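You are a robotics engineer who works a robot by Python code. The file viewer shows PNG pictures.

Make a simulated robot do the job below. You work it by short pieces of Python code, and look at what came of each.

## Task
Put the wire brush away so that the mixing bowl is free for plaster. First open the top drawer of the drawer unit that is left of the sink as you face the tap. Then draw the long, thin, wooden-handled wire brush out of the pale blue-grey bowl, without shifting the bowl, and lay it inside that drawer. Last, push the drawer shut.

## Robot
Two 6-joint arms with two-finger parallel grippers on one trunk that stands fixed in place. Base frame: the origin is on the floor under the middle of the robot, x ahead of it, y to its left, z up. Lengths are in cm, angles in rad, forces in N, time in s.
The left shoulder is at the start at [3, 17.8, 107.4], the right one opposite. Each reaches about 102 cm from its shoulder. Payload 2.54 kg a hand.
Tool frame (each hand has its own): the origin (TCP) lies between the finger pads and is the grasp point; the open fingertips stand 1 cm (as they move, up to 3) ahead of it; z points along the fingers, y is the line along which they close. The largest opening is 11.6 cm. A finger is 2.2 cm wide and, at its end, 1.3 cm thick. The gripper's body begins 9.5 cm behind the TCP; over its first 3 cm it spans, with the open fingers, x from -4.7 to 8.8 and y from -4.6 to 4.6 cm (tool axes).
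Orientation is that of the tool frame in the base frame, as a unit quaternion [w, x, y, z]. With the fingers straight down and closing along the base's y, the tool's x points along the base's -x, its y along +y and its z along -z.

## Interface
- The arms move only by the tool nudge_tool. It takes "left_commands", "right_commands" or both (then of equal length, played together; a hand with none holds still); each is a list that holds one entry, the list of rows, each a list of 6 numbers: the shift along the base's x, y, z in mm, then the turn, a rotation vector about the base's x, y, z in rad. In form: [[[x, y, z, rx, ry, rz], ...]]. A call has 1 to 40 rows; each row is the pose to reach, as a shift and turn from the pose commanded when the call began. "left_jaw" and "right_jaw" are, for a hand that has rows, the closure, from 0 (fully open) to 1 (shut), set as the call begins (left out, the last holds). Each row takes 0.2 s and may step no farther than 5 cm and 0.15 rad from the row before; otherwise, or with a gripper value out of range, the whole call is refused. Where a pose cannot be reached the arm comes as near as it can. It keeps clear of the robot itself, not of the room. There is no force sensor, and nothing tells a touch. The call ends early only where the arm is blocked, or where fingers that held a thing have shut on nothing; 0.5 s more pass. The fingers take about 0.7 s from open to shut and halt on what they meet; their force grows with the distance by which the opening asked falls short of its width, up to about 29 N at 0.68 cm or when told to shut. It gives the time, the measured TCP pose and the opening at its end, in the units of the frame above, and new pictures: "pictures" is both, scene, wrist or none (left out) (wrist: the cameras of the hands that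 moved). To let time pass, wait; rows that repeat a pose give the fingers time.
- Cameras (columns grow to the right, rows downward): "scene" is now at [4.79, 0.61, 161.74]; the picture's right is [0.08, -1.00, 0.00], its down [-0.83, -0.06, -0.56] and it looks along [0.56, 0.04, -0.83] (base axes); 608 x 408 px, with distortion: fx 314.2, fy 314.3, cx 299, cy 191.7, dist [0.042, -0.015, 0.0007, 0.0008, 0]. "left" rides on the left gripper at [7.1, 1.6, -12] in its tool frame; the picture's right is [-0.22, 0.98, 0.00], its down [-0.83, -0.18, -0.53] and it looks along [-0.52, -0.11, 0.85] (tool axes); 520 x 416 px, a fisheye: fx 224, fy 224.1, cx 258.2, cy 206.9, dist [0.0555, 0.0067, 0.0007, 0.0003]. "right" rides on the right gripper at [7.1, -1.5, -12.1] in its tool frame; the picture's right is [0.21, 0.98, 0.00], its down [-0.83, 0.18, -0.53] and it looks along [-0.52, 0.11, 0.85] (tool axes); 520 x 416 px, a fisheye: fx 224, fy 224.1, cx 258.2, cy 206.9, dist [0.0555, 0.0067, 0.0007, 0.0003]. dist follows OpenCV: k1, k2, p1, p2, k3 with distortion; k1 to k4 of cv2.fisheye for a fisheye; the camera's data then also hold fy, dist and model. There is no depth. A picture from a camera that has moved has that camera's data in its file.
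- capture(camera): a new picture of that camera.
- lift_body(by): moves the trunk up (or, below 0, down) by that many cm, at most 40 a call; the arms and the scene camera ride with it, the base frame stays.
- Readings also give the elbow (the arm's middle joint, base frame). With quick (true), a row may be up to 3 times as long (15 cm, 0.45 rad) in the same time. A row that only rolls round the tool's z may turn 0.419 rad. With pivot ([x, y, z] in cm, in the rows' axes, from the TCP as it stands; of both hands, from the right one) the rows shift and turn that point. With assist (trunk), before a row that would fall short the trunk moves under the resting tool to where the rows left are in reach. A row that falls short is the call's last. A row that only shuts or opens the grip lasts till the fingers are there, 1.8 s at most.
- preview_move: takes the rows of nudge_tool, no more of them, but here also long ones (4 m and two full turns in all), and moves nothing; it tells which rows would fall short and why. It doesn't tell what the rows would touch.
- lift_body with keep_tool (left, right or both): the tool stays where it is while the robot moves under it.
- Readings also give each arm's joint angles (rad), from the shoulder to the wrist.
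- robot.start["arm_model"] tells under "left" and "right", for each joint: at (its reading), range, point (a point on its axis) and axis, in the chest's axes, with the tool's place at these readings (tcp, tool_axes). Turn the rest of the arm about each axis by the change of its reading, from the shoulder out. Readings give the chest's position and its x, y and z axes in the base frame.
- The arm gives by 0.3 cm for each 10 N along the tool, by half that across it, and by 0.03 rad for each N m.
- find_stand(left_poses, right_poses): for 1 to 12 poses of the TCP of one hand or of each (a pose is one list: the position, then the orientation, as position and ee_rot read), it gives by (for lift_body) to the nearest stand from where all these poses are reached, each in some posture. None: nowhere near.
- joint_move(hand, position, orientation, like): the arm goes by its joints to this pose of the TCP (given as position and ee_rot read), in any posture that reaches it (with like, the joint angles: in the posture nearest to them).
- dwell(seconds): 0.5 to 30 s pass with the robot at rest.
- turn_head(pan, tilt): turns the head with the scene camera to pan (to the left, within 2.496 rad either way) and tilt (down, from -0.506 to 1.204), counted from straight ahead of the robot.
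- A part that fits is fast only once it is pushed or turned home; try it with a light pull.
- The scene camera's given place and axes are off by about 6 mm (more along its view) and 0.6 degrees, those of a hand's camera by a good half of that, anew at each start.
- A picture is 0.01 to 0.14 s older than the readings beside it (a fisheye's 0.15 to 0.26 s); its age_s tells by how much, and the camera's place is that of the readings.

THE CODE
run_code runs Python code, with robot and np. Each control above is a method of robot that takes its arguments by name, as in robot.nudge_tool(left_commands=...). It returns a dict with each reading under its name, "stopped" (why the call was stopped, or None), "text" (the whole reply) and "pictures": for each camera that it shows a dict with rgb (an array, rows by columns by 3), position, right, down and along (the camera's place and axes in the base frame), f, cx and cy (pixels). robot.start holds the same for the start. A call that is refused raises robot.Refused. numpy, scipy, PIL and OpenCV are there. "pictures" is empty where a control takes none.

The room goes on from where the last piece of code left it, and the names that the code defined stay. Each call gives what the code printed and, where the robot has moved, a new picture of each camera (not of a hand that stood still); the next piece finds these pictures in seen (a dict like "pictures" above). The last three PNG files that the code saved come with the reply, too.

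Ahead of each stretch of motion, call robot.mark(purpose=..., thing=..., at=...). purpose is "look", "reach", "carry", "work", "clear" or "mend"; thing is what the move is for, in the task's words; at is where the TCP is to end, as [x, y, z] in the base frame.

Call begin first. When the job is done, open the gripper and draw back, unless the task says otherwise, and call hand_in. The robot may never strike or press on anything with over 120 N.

Request:
begin()

```text
The code runs in /workdir/runs/start0.
clock: 0.0
left_position: [43.07, 25.82, 120.42]
left_ee_rot: [0.0, 0.0, 1.0, 0.0]
left_grip_width: 11.6
left_joint angles: [0.197, -0.056, 0.0, 1.496, 0.0, 1.569, -0.197]
left_elbow: [1.12, 17.45, 142.6]
right_position: [53.61, -16.95, 115.86]
right_ee_rot: [0.0, 0.0, 1.0, 0.0]
right_grip_width: 11.6
right_joint angles: [-0.017, 0.223, 0.0, 1.611, 0.0, 1.569, 0.017]
right_elbow: [10.62, -17.94, 142.12]
trunk travel left (down, up): [-12.2, 41.8]
chest position: [0.2, -0.02, 107.23]
chest axes: [[1.0, -0.0002, -0.0023], [0.0002, 1.0, -0.0002], [0.0023, 0.0002, 1.0]]
head pan, tilt: [0.077, 0.976]
at 0 s; pictures: scene, right, left
```

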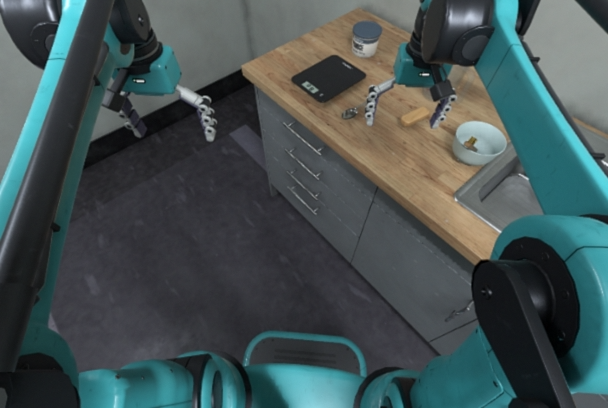

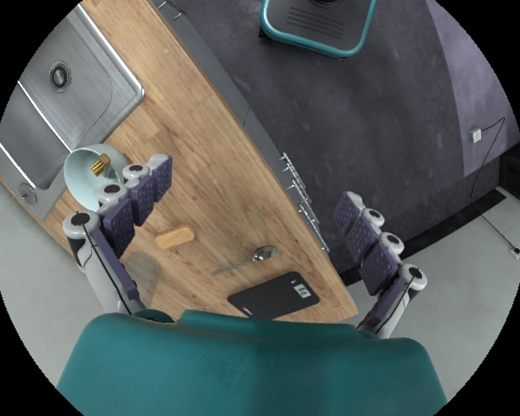

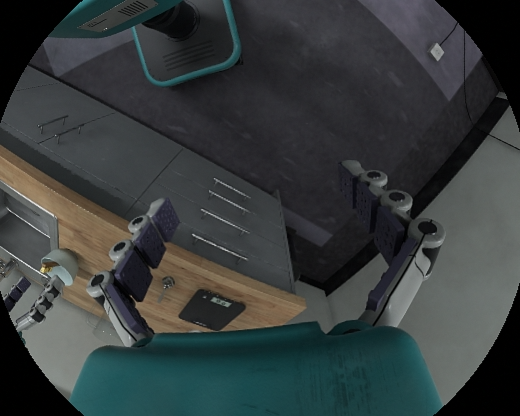

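```python
import cv2, json
from PIL import Image
from scipy.spatial.transform import Rotation as Rot
S=robot.start
print(S.keys())
for k,v in S['pictures'].items():
    print(k,{a:b for a,b in v.items() if a!='rgb'})
print(S['arm_model'])
def zoom(pic,box,name,s=5,grid=True):
    rgb=pic['rgb'] if isinstance(pic,dict) else pic
    x0,y0,x1,y1=box
    im=cv2.resize(np.ascontiguousarray(rgb[y0:y1,x0:x1]),None,fx=s,fy=s,interpolation=cv2.INTER_CUBIC)
    if grid:
        st=10 if s>=5 else 20
        for x in range((x0+st-1)//st*st,x1,st):
            X=int((x-x0+.5)*s); cv2.line(im,(X,0),(X,8),(255,255,0),1); cv2.putText(im,str(x),(X-12,20),0,.38,(255,255,0),1)
        for y in range((y0+st-1)//st*st,y1,st):
            Y=int((y-y0+.5)*s); cv2.line(im,(0,Y),(8,Y),(255,255,0),1); cv2.putText(im,str(y),(10,Y+4),0,.38,(255,255,0),1)
        for x in range((x0+st-1)//st*st,x1,st):
            for y in range((y0+st-1)//st*st,y1,st):
                X=int((x-x0+.5)*s);Y=int((y-y0+.5)*s); im[Y:Y+2,X:X+2]=(255,0,0)
    Image.fromarray(im).save(name)
P0=S['pictures']
zoom(P0['scene'],(220,0,560,260),'a.png',3,grid=False)
zoom(P0['right'],(40,110,220,270),'b.png',6,grid=False)
zoom(P0['left'],(150,140,330,340),'c.png',5)
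```

```text
dict_keys(['stopped', 'text', 'clock', 'left_position', 'left_ee_rot', 'left_grip_width', 'left_joint angles', 'left_elbow', 'right_position', 'right_ee_rot', 'right_grip_width', 'right_joint angles', 'right_elbow', 'trunk travel left (down, up)', 'chest position', 'chest axes', 'head pan, tilt', 'pictures', 'arm_model'])
scene {'position': array([  4.79,   0.61, 161.74]), 'right': array([ 0.0772, -0.997 ,  0.    ]), 'down': array([-0.8271, -0.0641, -0.5584]), 'along': array([ 0.5567,  0.0431, -0.8296]), 'f': 314.2, 'cx': 299.0, 'cy': 191.7, 'fy': 314.3, 'dist': array([ 0.042 , -0.015 ,  0.0007,  0.0008,  0.    ]), 'model': 'radial', 'age_s': 0.112}
right {'position': array([ 46.67, -18.36, 127.94]), 'right': array([-2.134e-01,  9.770e-01,  4.000e-04]), 'down': array([0.8267, 0.1803, 0.533 ]), 'along': array([ 0.5206,  0.1141, -0.8462]), 'f': 224.0, 'cx': 258.2, 'cy': 206.9, 'fy': 224.1, 'dist': array([0.0555, 0.0067, 0.0007, 0.0003]), 'model': 'fisheye', 'age_s': 0.186}
left {'position': array([ 35.99,  27.19, 132.48]), 'right': array([ 0.2152,  0.9766, -0.0011]), 'down': array([ 0.8268, -0.1815,  0.5325]), 'along': array([ 0.5198, -0.1154, -0.8464]), 'f': 224.0, 'cx': 258.2, 'cy': 206.9, 'fy': 224.1, 'dist': array([0.0555, 0.0067, 0.0007, 0.0003]), 'model': 'fisheye', 'age_s': 0.233}
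{'left': {'at': [0.19635, -0.0562, 0.0, 1.49487, 0.00017, 1.5694, -0.19652], 'range': [[-2.25147, 2.25147], [-0.90757, 1.46608], [0.0, 0.0], [0.48869, 2.9147], [-2.86234, 2.86234], [-2.00713, 2.00713], [-3.00197, 3.00197]], 'point': [[2.79, 17.79, -16.23], [2.75, 17.79, 0.14], [2.14, 17.67, 10.73], [0.72, 17.4, 35.44], [32.64, 23.75, 37.99], [42.45, 25.7, 38.01], [42.47, 25.7, 31.51]], 'axis': [[-0.0023, -0.0002, 1.0], [0.0, 0.0, 0.0], [0.0, 0.0, 0.0], [0.0, 0.0, 0.0], [-0.9808, -0.1951, -0.0023], [-0.1951, 0.9808, -0.0004], [-0.0037, -0.0003, 1.0]], 'slides': [False, False, False, False, False, False, False], 'tcp': [42.54, 25.71, 13.51], 'tool_axes': [[-1.0, 0.0001, -0.0037], [0.0001, 1.0, 0.0003], [0.0037, 0.0003, -1.0]]}, 'right': {'at': [-0.01763, 0.2227, 0.0, 1.61024, 0.0, 1.5694, 0.0178], 'range': [[-2.25147, 2.25147], [-0.90757, 1.46608], [0.0, 0.0], [0.48869, 2.9147], [-2.86234, 2.86234], [-2.00713, 2.00713], [-3.00197, 3.00197]], 'point': [[2.79, -17.83, -16.24], [2.75, -17.83, 0.13], [5.07, -17.8, 10.49], [10.48, -17.7, 34.64], [43.09, -17.13, 33.43], [53.09, -16.96, 33.45], [53.12, -16.95, 26.95]], 'axis': [[0.0023, 0.0002, -1.0], [0.0, 0.0, 0.0], [0.0, 0.0, 0.0], [0.0, 0.0, 0.0], [0.9999, 0.0176, 0.0023], [-0.0176, 0.9998, 0.0001], [0.0037, 0.0001, -1.0]], 'slides': [False, False, False, False, False, False, False], 'tcp': [53.18, -16.95, 8.95], 'tool_axes': [[-1.0, 0.0002, -0.0037], [0.0002, 1.0, 0.0001], [0.0037, 0.0001, -1.0]]}}
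at 0 s; pictures: a.png, b.png, c.png
```

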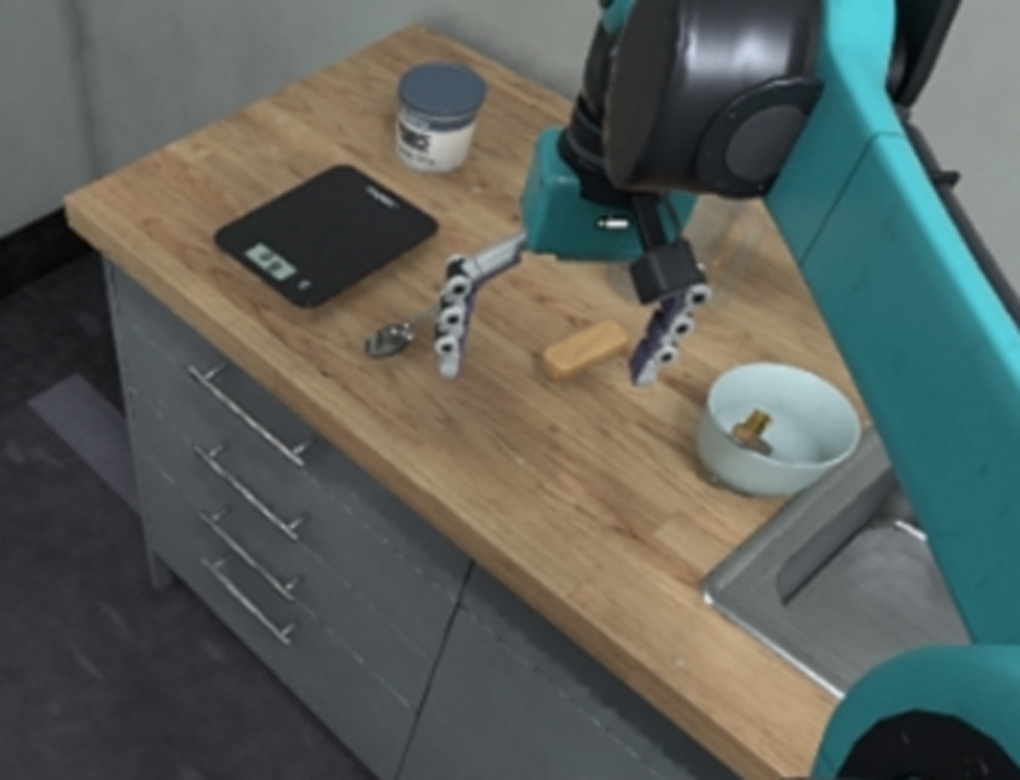

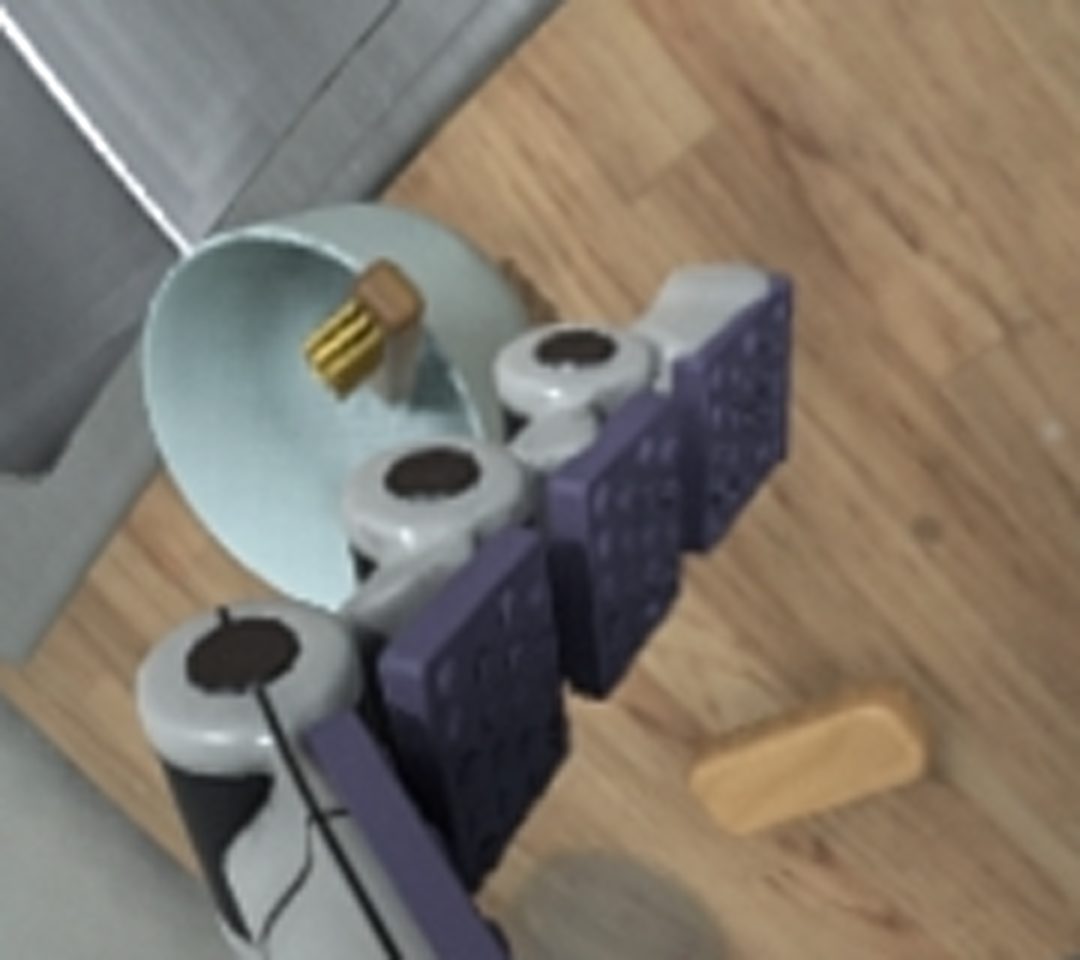

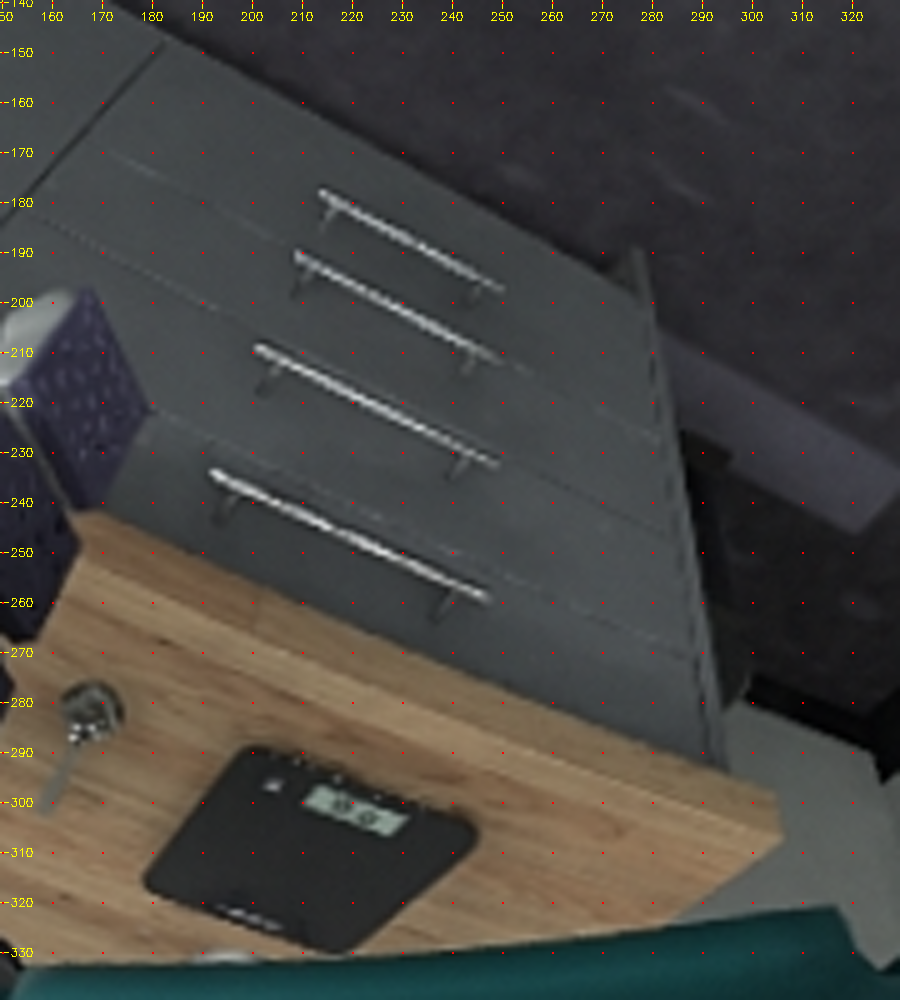

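```python
def Kof(p): return np.array([[p['f'],0,p['cx']],[0,p['fy'],p['cy']],[0,0,1.]])
def Rof(p): return np.array([p['right'],p['down'],p['along']]).T
def ray(p,uv):
    a=np.array(uv,float).reshape(1,1,2)
    if p['model']=='fisheye': n=cv2.fisheye.undistortPoints(a,Kof(p),np.array(p['dist'],float))
    else: n=cv2.undistortPoints(a,Kof(p),np.array(p['dist'],float))
    d=Rof(p)@np.r_[n.ravel(),1]; return np.array(p['position'],float),d/np.linalg.norm(d)
def proj(p,X):
    X=np.atleast_2d(np.array(X,float)); c=(X-p['position'])@Rof(p)
    if p['model']=='fisheye':
        r=np.hypot(c[:,0],c[:,1]); th=np.arctan2(r,c[:,2]); k=p['dist']
        td=th*(1+k[0]*th**2+k[1]*th**4+k[2]*th**6+k[3]*th**8)
        return np.c_[p['cx']+p['f']*td*c[:,0]/r,p['cy']+p['fy']*td*c[:,1]/r]
    return cv2.projectPoints(c.reshape(-1,1,3),np.zeros(3),np.zeros(3),Kof(p),np.array(p['dist'],float))[0].reshape(-1,2)
def tri(*obs):
    A=np.zeros((3,3));b=np.zeros(3)
    for p,uv in obs:
        o,d=ray(p,uv);M=np.eye(3)-np.outer(d,d);A+=M;b+=M@o
    X=np.linalg.solve(A,b)
    return X.round(2),[ (proj(p,X)[0]-uv).round(1).tolist() for p,uv in obs]
def onz(p,uv,z):
    o,d=ray(p,uv);return o+d*(z-o[2])/d[2]
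def avg(cam,n=5):
    ps=[robot.capture(camera=cam)['pictures'][cam] for i in range(n)]
    p=dict(ps[-1]);p['rgb']=np.mean([q['rgb'] for q in ps],0).round().astype(np.uint8);return p
np.set_printoptions(suppress=True,precision=3)
zoom(P0['scene'],(230,50,390,230),'a.png',6)
zoom(P0['right'],(260,140,370,330),'b.png',6)
zoom(P0['left'],(10,220,110,320),'c.png',9)
```

```text
at 0 s; pictures: a.png, b.png, c.png
```

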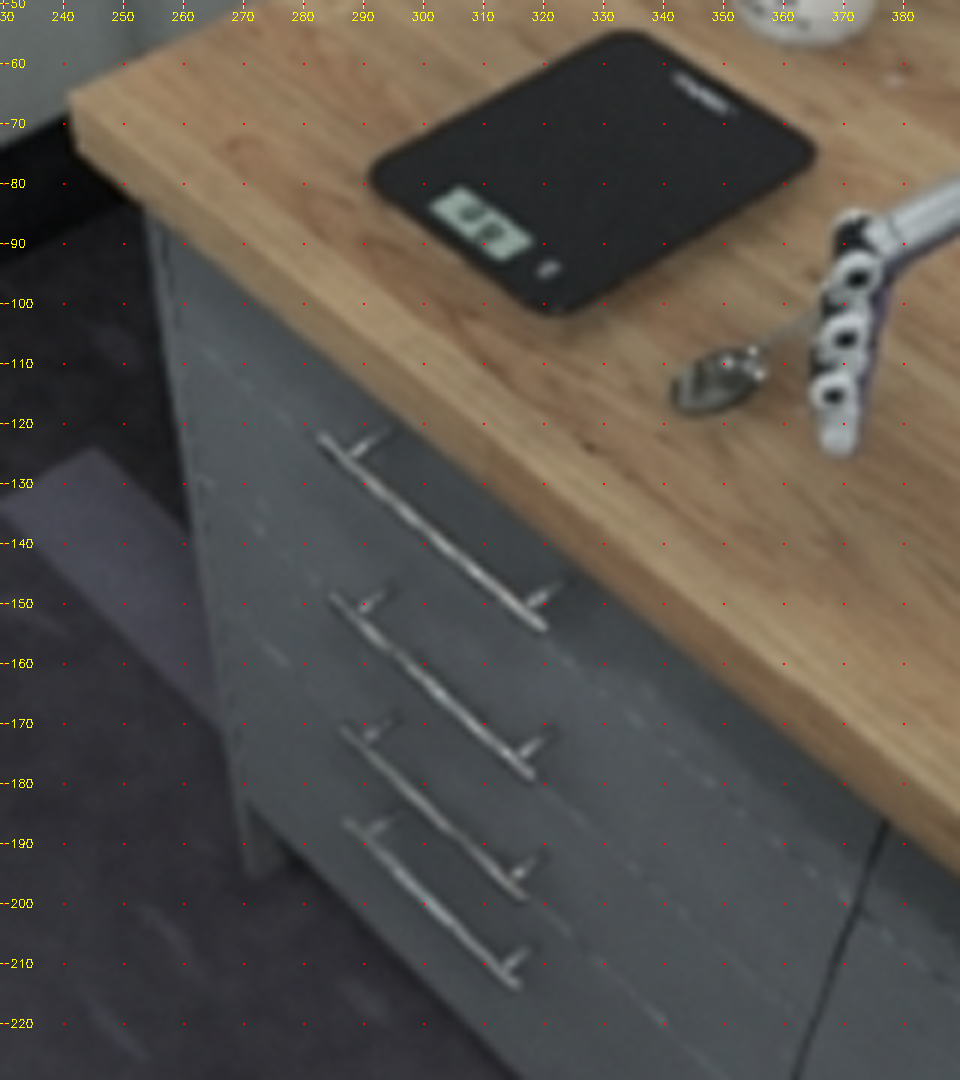

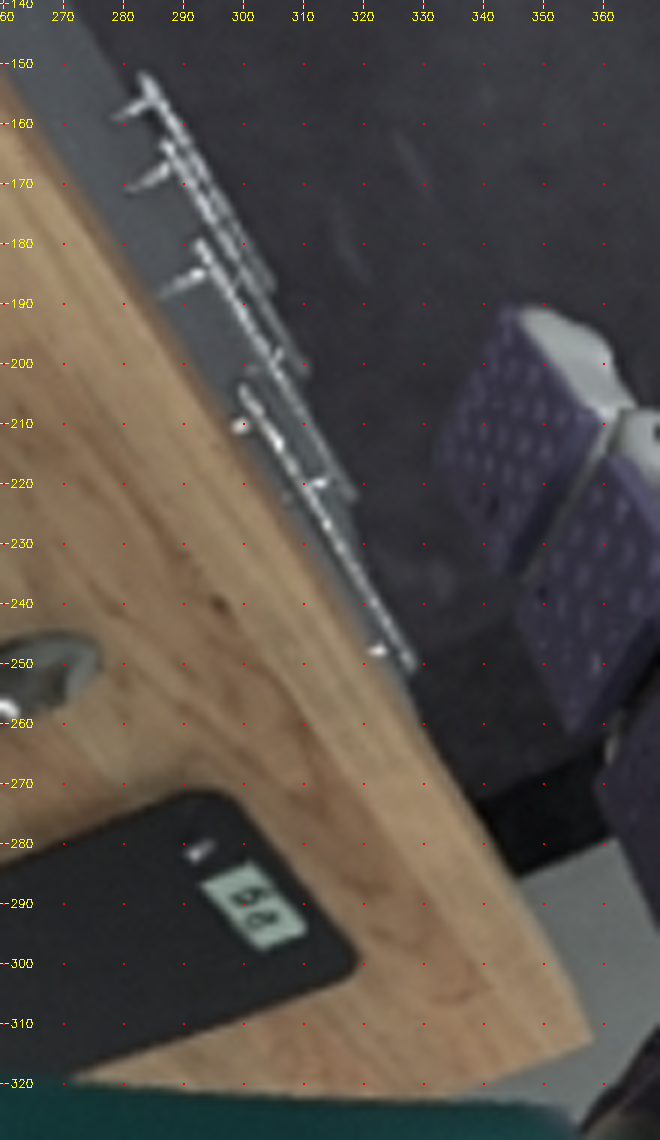

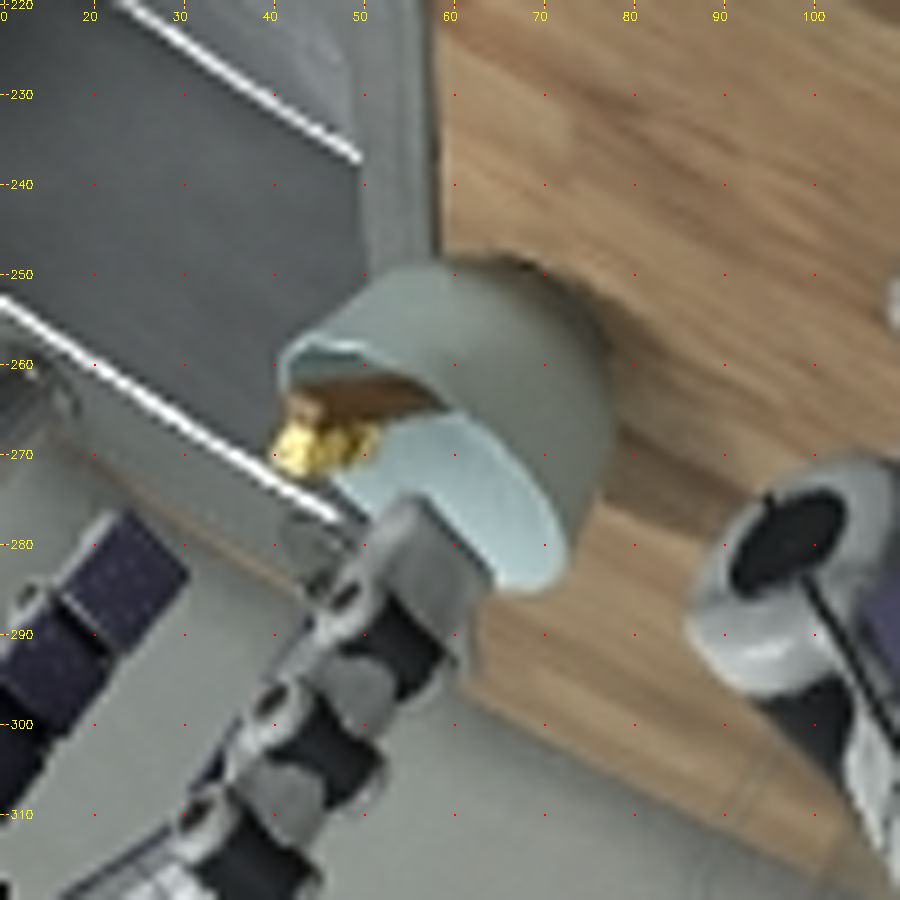

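```python
zoom(P0['scene'],(440,105,520,180),'a.png',12)
zoom(P0['right'],(55,130,145,220),'b.png',11)
zoom(P0['right'],(0,0,520,416),'c.png',2,grid=False)
```

```text
at 0 s; pictures: a.png, b.png, c.png
```

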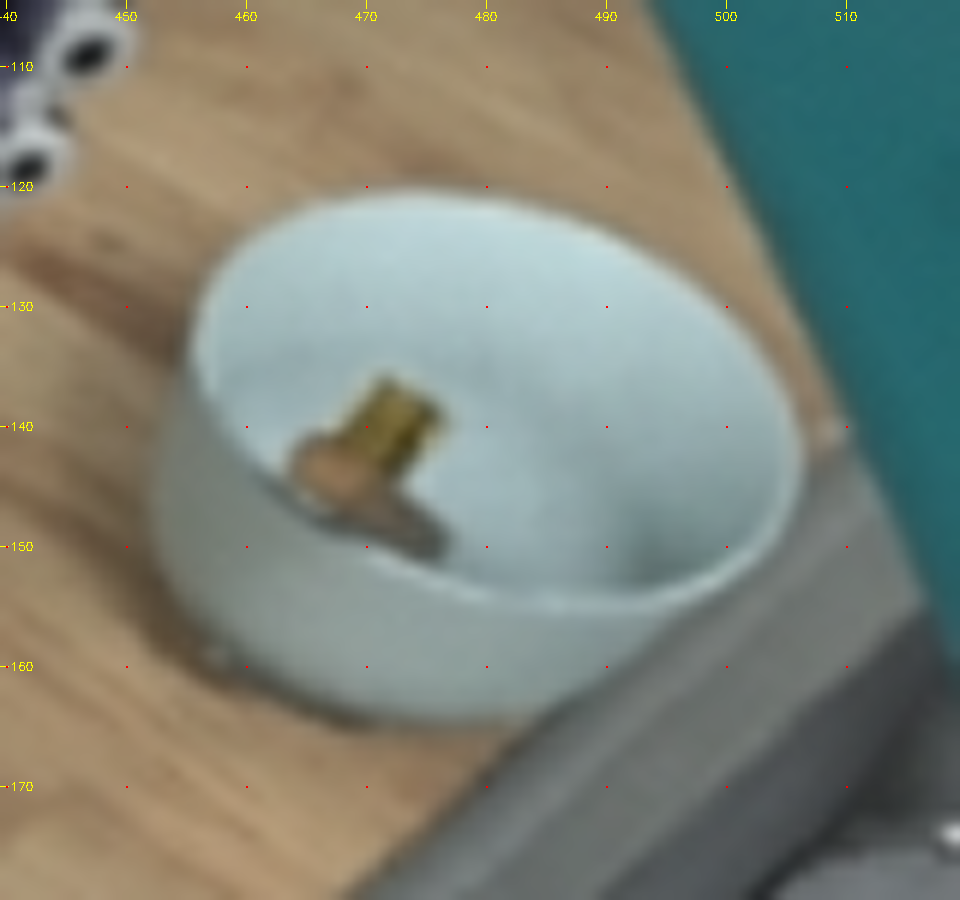

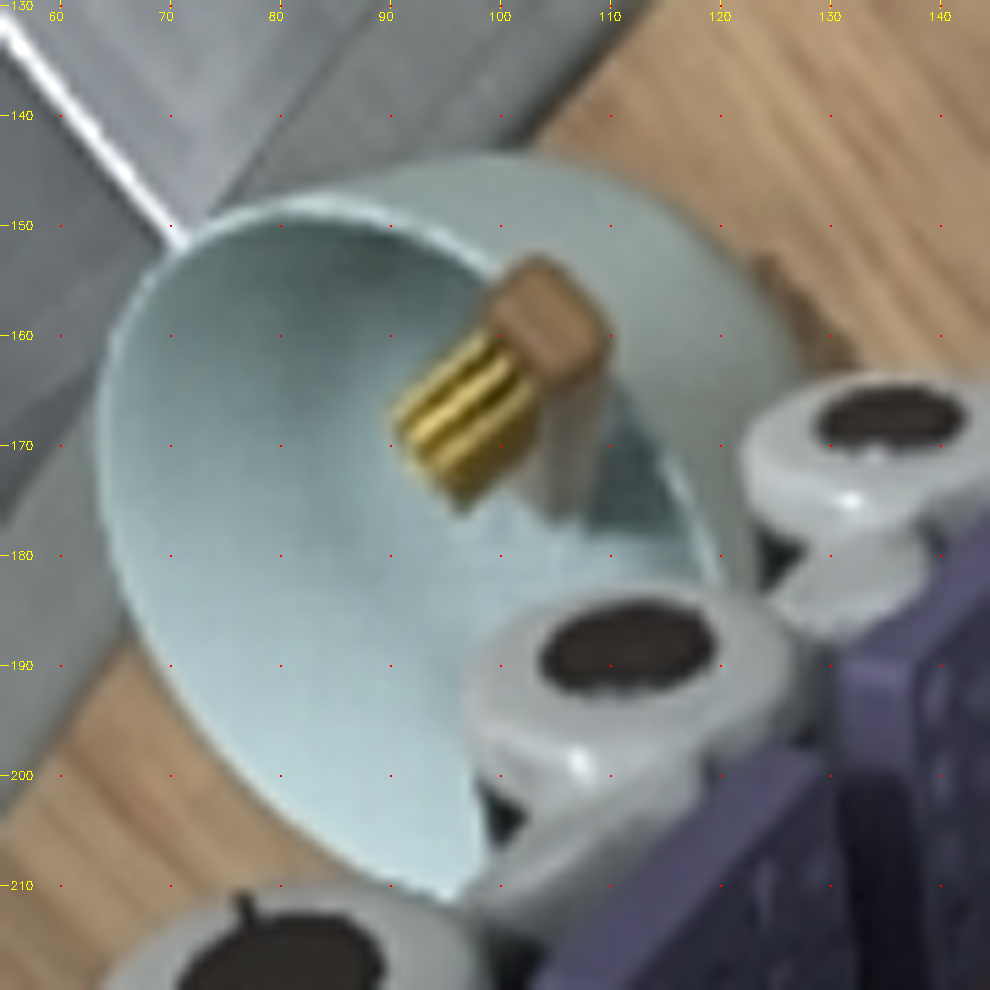

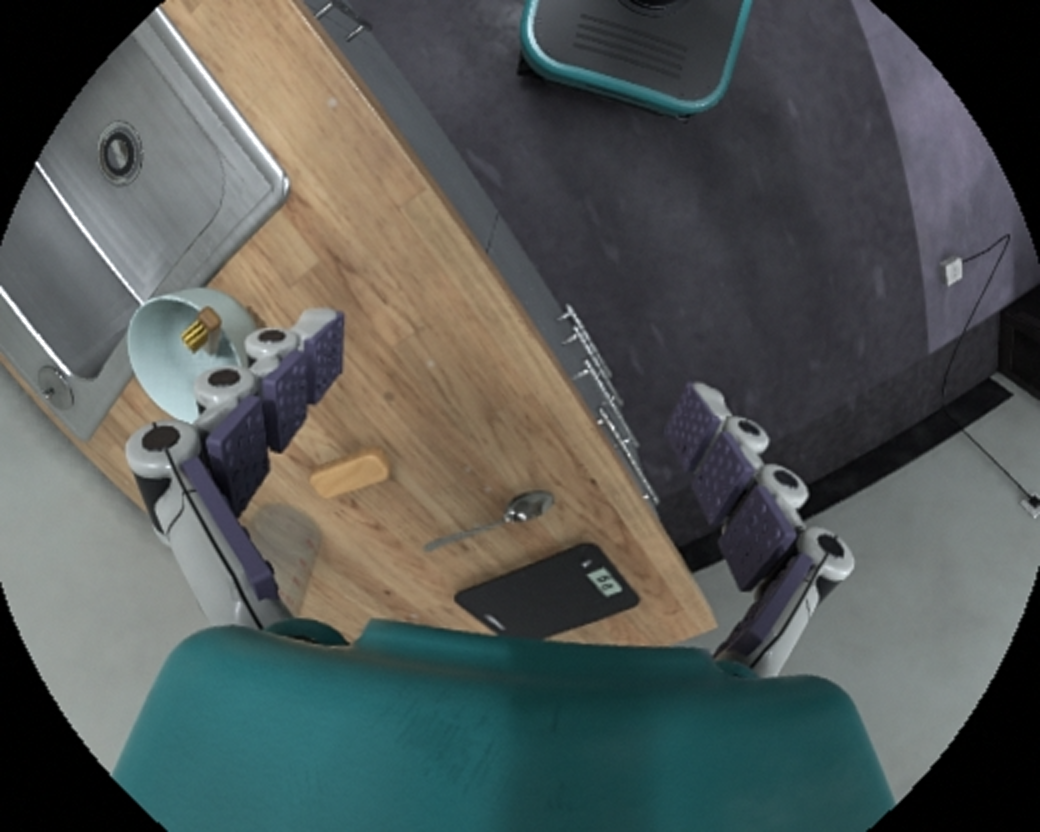

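```python
s,l,r=P0['scene'],P0['left'],P0['right']
pts={'h1a':[(s,(282.7,122)),(l,(247.3,259.3)),(r,(328.5,251))],
'h1b':[(s,(320.3,154.2)),(l,(191.5,234)),(r,(299.3,203.8))],
'h2a':[(s,(284.7,148.3)),(l,(249.3,232.5)),(r,(318.5,222.7))],
'h2b':[(s,(318.2,179)),(l,(200.5,208.8)),(r,(292.3,179.5))],
'h3a':[(s,(286.2,170.5)),(l,(250,211.7)),(r,(311,202))],
'h3b':[(s,(316.7,199)),(l,(208.4,190.3)),(r,(286.7,163))],
'h4a':[(s,(287,186)),(l,(250.5,197.5)),(r,(305,187.5))],
'h4b':[(s,(315.8,214)),(l,(213.5,177.8)),(r,(283,151.7))],
'corner':[(s,(241,65.3)),(l,(306.3,307.4)),(r,(358.3,312.8))],
'btn':[(s,(320.8,94.2)),(l,(204.2,296.5)),(r,(292.7,281.5))],
'post1a':[(s,(293.5,121)),(l,(236.7,263))],
'post1b':[(s,(323.3,146.5)),(l,(193.2,244))],
'top':[(s,(467,143.7)),(l,(43,265)),(r,(104,158.5))],
'bristle':[(s,(474,137.5)),(l,(41,270.5)),(r,(92,169.5))],
'bot':[(s,(475.5,150)),(r,(105.5,175))],
'sinkc':[(s,(454.5,197)),(r,(144,92))],
}
T={}
for k,o in pts.items():
    T[k],e=tri(*o);print(k,T[k],e)
for i in '1234':
    d=T['h'+i+'a']-T['h'+i+'b'];print(np.linalg.norm(d),np.degrees(np.arctan2(d[1],d[0])))
z=T['corner'][2]
for p,uv in [(s,(241,65.3)),(s,(389,184)),(r,(358.3,312.8)),(r,(260,155)),(r,(152,0)),(l,(306.3,307.4)),(l,(166,251))]: print(onz(p,uv,z))
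```

```text
h1a [87.26 12.42 80.87] [[1.3, 3.7], [0.7, 1.4], [1.0, 2.7]]
h1b [73.06 -1.68 81.27] [[1.4, 3.3], [0.2, 1.3], [1.7, 2.9]]
h2a [87.22 12.39 66.78] [[0.8, 3.4], [-0.0, 1.1], [0.9, 2.8]]
h2b [72.68 -1.69 67.84] [[1.3, 3.0], [0.0, 1.4], [1.7, 2.2]]
h3a [86.77 12.27 53.25] [[0.6, 2.8], [-0.2, 1.1], [0.9, 2.0]]
h3b [72.85 -1.71 53.86] [[1.0, 2.8], [-0.3, 1.4], [1.6, 2.0]]
h4a [86.62 12.12 41.43] [[0.9, 3.0], [-0.2, 1.1], [1.3, 2.2]]
h4b [72.75 -1.83 41.85] [[0.8, 2.7], [-0.5, 1.1], [1.4, 2.1]]
corner [104.55  29.12  91.03] [[1.3, 3.5], [1.2, 0.8], [0.2, 2.4]]
btn [87.73 -0.52 93.7 ] [[1.4, 3.6], [0.9, 1.2], [1.0, 3.0]]
post1a [86.54  8.99 82.99] [[-0.3, 2.2], [0.2, 2.4]]
post1b [75.79 -1.9  82.92] [[-0.3, 1.5], [-0.0, 1.7]]
top [ 58.21 -34.73 105.57] [[-0.7, 3.2], [-1.0, 1.3], [0.5, 4.0]]
bristle [ 59.39 -36.14 106.47] [[-0.8, 3.4], [-0.7, 1.6], [0.1, 3.2]]
bot [ 65.6  -42.13  96.39] [[-1.9, 0.9], [-2.6, 0.8]]
sinkc [ 50.95 -34.76  95.05] [[-0.5, 0.1], [-0.7, -0.1]]
20.015244190366502 44.7975422577818
20.26774777818196 44.079182760329594
19.737753164937494 45.12321654018478
19.67627505398316 45.16476095350961
[106.585  29.955  91.03 ]
[ 56.696 -20.169  91.03 ]
[103.011  28.123  91.03 ]
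[ 58.999 -15.333  91.03 ]
[ 36.482 -37.112  91.03 ]
[103.95   28.763  91.03 ]
[69.756 -5.534 91.03 ]
at 0 s; pictures: none, as the robot has not moved
```

```python
s,l,r=avg('scene'),avg('left'),avg('right')
def ortho(p,z,x0=30,x1=130,y0=-65,y1=35,res=0.125):
    xs=np.arange(x1,x0,-res);ys=np.arange(y1,y0,-res)
    Xg,Yg=np.meshgrid(xs,ys,indexing='ij')
    uv=proj(p,np.c_[Xg.ravel(),Yg.ravel(),np.full(Xg.size,z)]).astype(np.float32).reshape(*Xg.shape,2)
    return cv2.remap(p['rgb'],uv[...,0],uv[...,1],cv2.INTER_CUBIC),uv
os_,uvs=ortho(s,91.5);or_,uvr=ortho(r,91.5);ol_,uvl=ortho(l,91.5)
Image.fromarray(os_).save('a.png');Image.fromarray(or_).save('b.png');Image.fromarray(ol_).save('c.png')
```

```text
at 0 s; pictures: a.png, b.png, c.png
```

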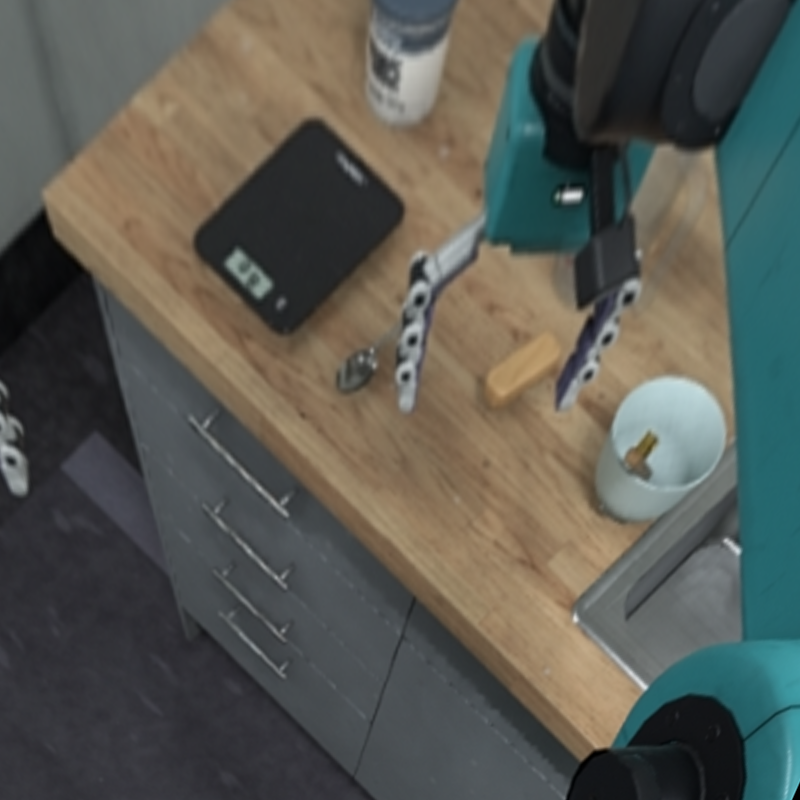

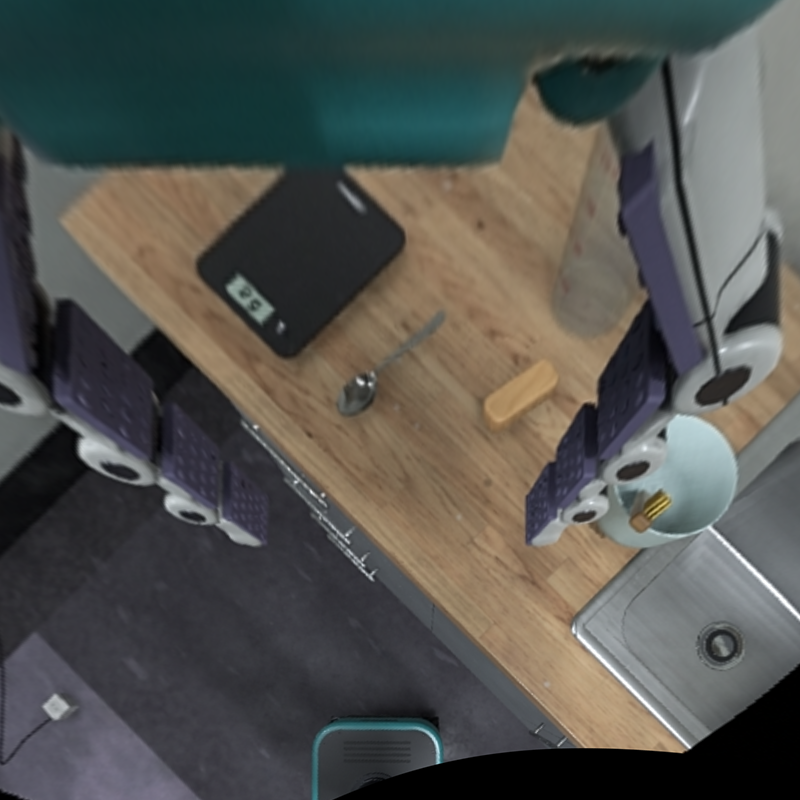

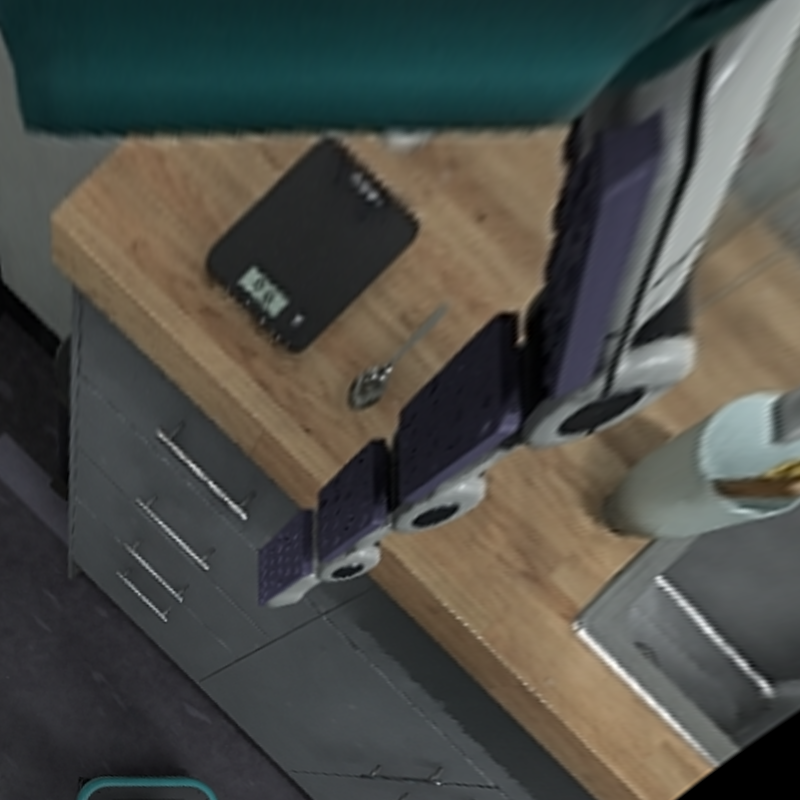

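```python
from scipy.optimize import least_squares
def woodmask(im):
    f=im.astype(float);return (f[...,0]>f[...,2]*1.25)&(f[...,0]>100)&(f[...,0]>f[...,1]*1.08)
def hp(im,a=1.5,b=8):
    g=np.log(im.astype(np.float32).mean(2)+5);return cv2.GaussianBlur(g,(0,0),a)-cv2.GaussianBlur(g,(0,0),b)
def match(oa,uva,ob,uvb,h=20,sr=36,thr=0.72,step=24):
    ma=cv2.erode(woodmask(oa).astype(np.uint8),np.ones((9,9)));mb=cv2.erode(woodmask(ob).astype(np.uint8),np.ones((9,9)));A,B=hp(oa),hp(ob);out=[]
    H,W=A.shape
    for y in range(h+sr,H-h-sr,step):
        for x in range(h+sr,W-h-sr,step):
            if ma[y-h:y+h+1,x-h:x+h+1].mean()<.97: continue
            R=cv2.matchTemplate(B[y-h-sr:y+h+sr+1,x-h-sr:x+h+sr+1],A[y-h:y+h+1,x-h:x+h+1],cv2.TM_CCOEFF_NORMED)
            j,i=np.unravel_index(R.argmax(),R.shape)
            if R.max()<thr or min(i,j)==0 or max(i,j)==2*sr: continue
            yb,xb=y+j-sr,x+i-sr
            if mb[yb-h:yb+h+1,xb-h:xb+h+1].mean()<.97: continue
            out.append((uva[y,x],uvb[yb,xb],(x,y,i-sr,j-sr,round(float(R.max()),2))))
    return out
m1=match(or_,uvr,os_,uvs);m2=match(or_,uvr,ol_,uvl)
print([m[2] for m in m1]);print([m[2] for m in m2])
```

```text
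[(128, 200, np.int64(-15), np.int64(-29), 0.86), (152, 200, np.int64(-14), np.int64(-30), 0.76), (176, 200, np.int64(-14), np.int64(-31), 0.81), (200, 200, np.int64(-13), np.int64(-31), 0.89), (416, 200, np.int64(-4), np.int64(-32), 0.98), (440, 200, np.int64(-3), np.int64(-32), 0.96), (104, 224, np.int64(-15), np.int64(-27), 0.96), (128, 224, np.int64(-14), np.int64(-27), 0.96), (152, 224, np.int64(-13), np.int64(-28), 0.93), (176, 224, np.int64(-12), np.int64(-28), 0.91), (440, 224, np.int64(-3), np.int64(-31), 0.96), (128, 248, np.int64(-14), np.int64(-27), 0.98), (152, 248, np.int64(-14), np.int64(-27), 0.99), (152, 272, np.int64(-14), np.int64(-26), 0.97), (176, 296, np.int64(-12), np.int64(-25), 0.91), (488, 296, np.int64(19), np.int64(-4), 0.74), (200, 320, np.int64(-11), np.int64(-24), 0.87), (488, 320, np.int64(-1), np.int64(-25), 0.96), (512, 320, np.int64(0), np.int64(-26), 0.98), (224, 344, np.int64(-11), np.int64(-24), 0.87), (464, 344, np.int64(-2), np.int64(-24), 0.92), (488, 344, np.int64(-1), np.int64(-25), 0.98), (512, 344, np.int64(-1), np.int64(-25), 0.97), (536, 344, np.int64(0), np.int64(-25), 0.96), (440, 368, np.int64(15), np.int64(-5), 0.81), (464, 368, np.int64(-2), np.int64(-23), 0.96), (488, 368, np.int64(-1), np.int64(-24), 0.93), (512, 368, np.int64(0), np.int64(-25), 0.96), (536, 368, np.int64(0), np.int64(-25), 0.94), (512, 392, np.int64(3), np.int64(-27), 0.94), (536, 392, np.int64(-11), np.int64(-16), 0.87), (440, 416, np.int64(4), np.int64(-15), 0.79), (512, 416, np.int64(1), np.int64(-25), 0.92), (344, 440, np.int64(-6), np.int64(-20), 0.92), (368, 440, np.int64(-5), np.int64(-20), 0.92), (440, 440, np.int64(0), np.int64(-18), 0.9), (464, 440, np.int64(-1), np.int64(-20), 0.92), (488, 440, np.int64(-1), np.int64(-21), 0.85), (512, 440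, np.int64(-1), np.int64(-22), 0.92), (344, 464, np.int64(-6), np.int64(-19), 0.97), (368, 464, np.int64(-5), np.int64(-18), 0.95), (392, 464, np.int64(-4), np.int64(-19), 0.96), (416, 464, np.int64(-4), np.int64(-19), 0.96), (440, 464, np.int64(-3), np.int64(-19), 0.93), (464, 464, np.int64(-2), np.int64(-19), 0.95), (488, 464, np.int64(-2), np.int64(-20), 0.96), (368, 488, np.int64(-5), np.int64(-18), 0.96), (392, 488, np.int64(-4), np.int64(-18), 0.95), (416, 488, np.int64(-3), np.int64(-18), 0.96), (440, 488, np.int64(-3), np.int64(-19), 0.94), (464, 488, np.int64(-2), np.int64(-18), 0.94), (488, 488, np.int64(-2), np.int64(-19), 0.96), (392, 512, np.int64(-4), np.int64(-17), 0.93), (416, 512, np.int64(-3), np.int64(-17), 0.92), (440, 512, np.int64(-2), np.int64(-17), 0.95), (464, 512, np.int64(-2), np.int64(-18), 0.94), (488, 512, np.int64(-1), np.int64(-18), 0.96), (416, 536, np.int64(-3), np.int64(-16), 0.97), (440, 536, np.int64(-2), np.int64(-16), 0.95), (464, 536, np.int64(-2), np.int64(-17), 0.96), (488, 536, np.int64(-2), np.int64(-17), 0.96), (440, 560, np.int64(-3), np.int64(-16), 0.96), (464, 560, np.int64(-2), np.int64(-16), 0.95), (488, 560, np.int64(-1), np.int64(-16), 0.97), (584, 560, np.int64(1), np.int64(-17), 0.94), (464, 584, np.int64(-2), np.int64(-15), 0.96), (488, 584, np.int64(-1), np.int64(-15), 0.93), (512, 584, np.int64(-1), np.int64(-16), 0.97), (536, 584, np.int64(0), np.int64(-16), 0.97), (560, 584, np.int64(0), np.int64(-16), 0.97), (488, 608, np.int64(-1), np.int64(-14), 0.97), (512, 608, np.int64(0), np.int64(-14), 0.96), (536, 608, np.int64(0), np.int64(-15), 0.98), (512, 632, np.int64(-1), np.int64(-14), 0.97), (536, 632, np.int64(0), np.int64(-14), 0.97), (536, 656, np.int64(0), np.int64(-13), 0.96), (584, 704, np.int64(1), np.int64(-12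), 0.97)]
[(128, 200, np.int64(-7), np.int64(-5), 0.82), (176, 200, np.int64(-7), np.int64(-9), 0.77), (200, 200, np.int64(-6), np.int64(-8), 0.84), (416, 200, np.int64(21), np.int64(-4), 0.76), (440, 200, np.int64(-1), np.int64(-10), 0.81), (464, 200, np.int64(0), np.int64(-9), 0.92), (488, 200, np.int64(0), np.int64(-9), 0.94), (512, 200, np.int64(2), np.int64(-9), 0.88), (104, 224, np.int64(-8), np.int64(-6), 0.95), (128, 224, np.int64(-7), np.int64(-5), 0.92), (152, 224, np.int64(-6), np.int64(-6), 0.88), (176, 224, np.int64(-6), np.int64(-7), 0.85), (512, 224, np.int64(1), np.int64(-9), 0.92), (128, 248, np.int64(-7), np.int64(-6), 0.97), (152, 248, np.int64(-7), np.int64(-6), 0.98), (464, 248, np.int64(0), np.int64(-9), 0.95), (512, 248, np.int64(-1), np.int64(-10), 0.85), (536, 248, np.int64(-24), np.int64(-31), 0.8), (152, 272, np.int64(-7), np.int64(-6), 0.96), (440, 272, np.int64(0), np.int64(-7), 0.87), (464, 272, np.int64(0), np.int64(-8), 0.91), (488, 272, np.int64(1), np.int64(-8), 0.95), (512, 272, np.int64(-2), np.int64(-11), 0.87), (176, 296, np.int64(-5), np.int64(-5), 0.88), (464, 296, np.int64(0), np.int64(-8), 0.94), (488, 536, np.int64(2), np.int64(-3), 0.91), (440, 560, np.int64(1), np.int64(-2), 0.89), (464, 560, np.int64(1), np.int64(-3), 0.89), (488, 560, np.int64(1), np.int64(-3), 0.92), (584, 560, np.int64(4), np.int64(-3), 0.84), (464, 584, np.int64(1), np.int64(-3), 0.92), (488, 584, np.int64(2), np.int64(-2), 0.88), (512, 584, np.int64(2), np.int64(-3), 0.95), (536, 584, np.int64(3), np.int64(-3), 0.95), (560, 584, np.int64(3), np.int64(-3), 0.95), (488, 608, np.int64(2), np.int64(-2), 0.92), (512, 608, np.int64(2), np.int64(-3), 0.94), (536, 608, np.int64(3), np.int64(-2), 0.94), (512, 632, np.int64(3), np.int64(-2), 0.88), (536, 632, np.int64(3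), np.int64(-2), 0.93), (536, 656, np.int64(3), np.int64(-1), 0.9), (584, 704, np.int64(4), np.int64(-2), 0.94)]
at 0 s; pictures: none, as the robot has not moved
```

```python
def blob(p,uv,rad,thr=None):
    g=p['rgb'].astype(np.float32).mean(2);x,y=int(round(uv[0])),int(round(uv[1]))
    k=6;sub=cv2.resize(g[y-rad:y+rad+1,x-rad:x+rad+1],None,fx=k,fy=k,interpolation=cv2.INTER_CUBIC)
    c=rad*k+k//2;t=thr or (sub[c,c]+35)
    n,lab,st,cen=cv2.connectedComponentsWithStats(cv2.morphologyEx((sub<t).astype(np.uint8),cv2.MORPH_OPEN,cv2.getStructuringElement(2,(k*3,k*3) if rad>6 else (3,3))))
    i=lab[c,c];return (cen[i]+.5)/k-.5+[x-rad,y-rad],st[i][4]/k/k
for nm,p,L in [('r',r,[(136,168),(112,188),(80,218),(374,214),(392,242),(415,273)]),('l',l,[(137,222),(119,247),(98,280),(374,175),(398,196),(428,227)])]:
    print(nm,[blob(p,uv,14) for uv in L])
zoom(s,(355,70,470,140),'a.png',9);zoom(s,(100,75,230,150),'b.png',8);zoom(l,(0,0,520,416),'c.png',2,grid=False)
```

```text
r [(array([135.589, 167.654]), np.float64(56.44444444444445)), (array([111.694, 188.549]), np.float64(97.77777777777777)), (array([ 79.945, 218.822]), np.float64(175.41666666666666)), (array([373.944, 213.497]), np.float64(32.25)), (array([391.971, 241.021]), np.float64(607.6944444444445)), (array([414.955, 272.404]), np.float64(86.58333333333333))]
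l [(array([137.827, 220.022]), np.float64(38.19444444444444)), (array([119.078, 246.216]), np.float64(60.5)), (array([ 97.133, 279.85 ]), np.float64(100.08333333333333)), (array([373.067, 174.277]), np.float64(73.5)), (array([396.206, 196.108]), np.float64(122.77777777777777)), (array([426.839, 227.505]), np.float64(203.69444444444446))]
at 0 s; pictures: a.png, b.png, c.png
```

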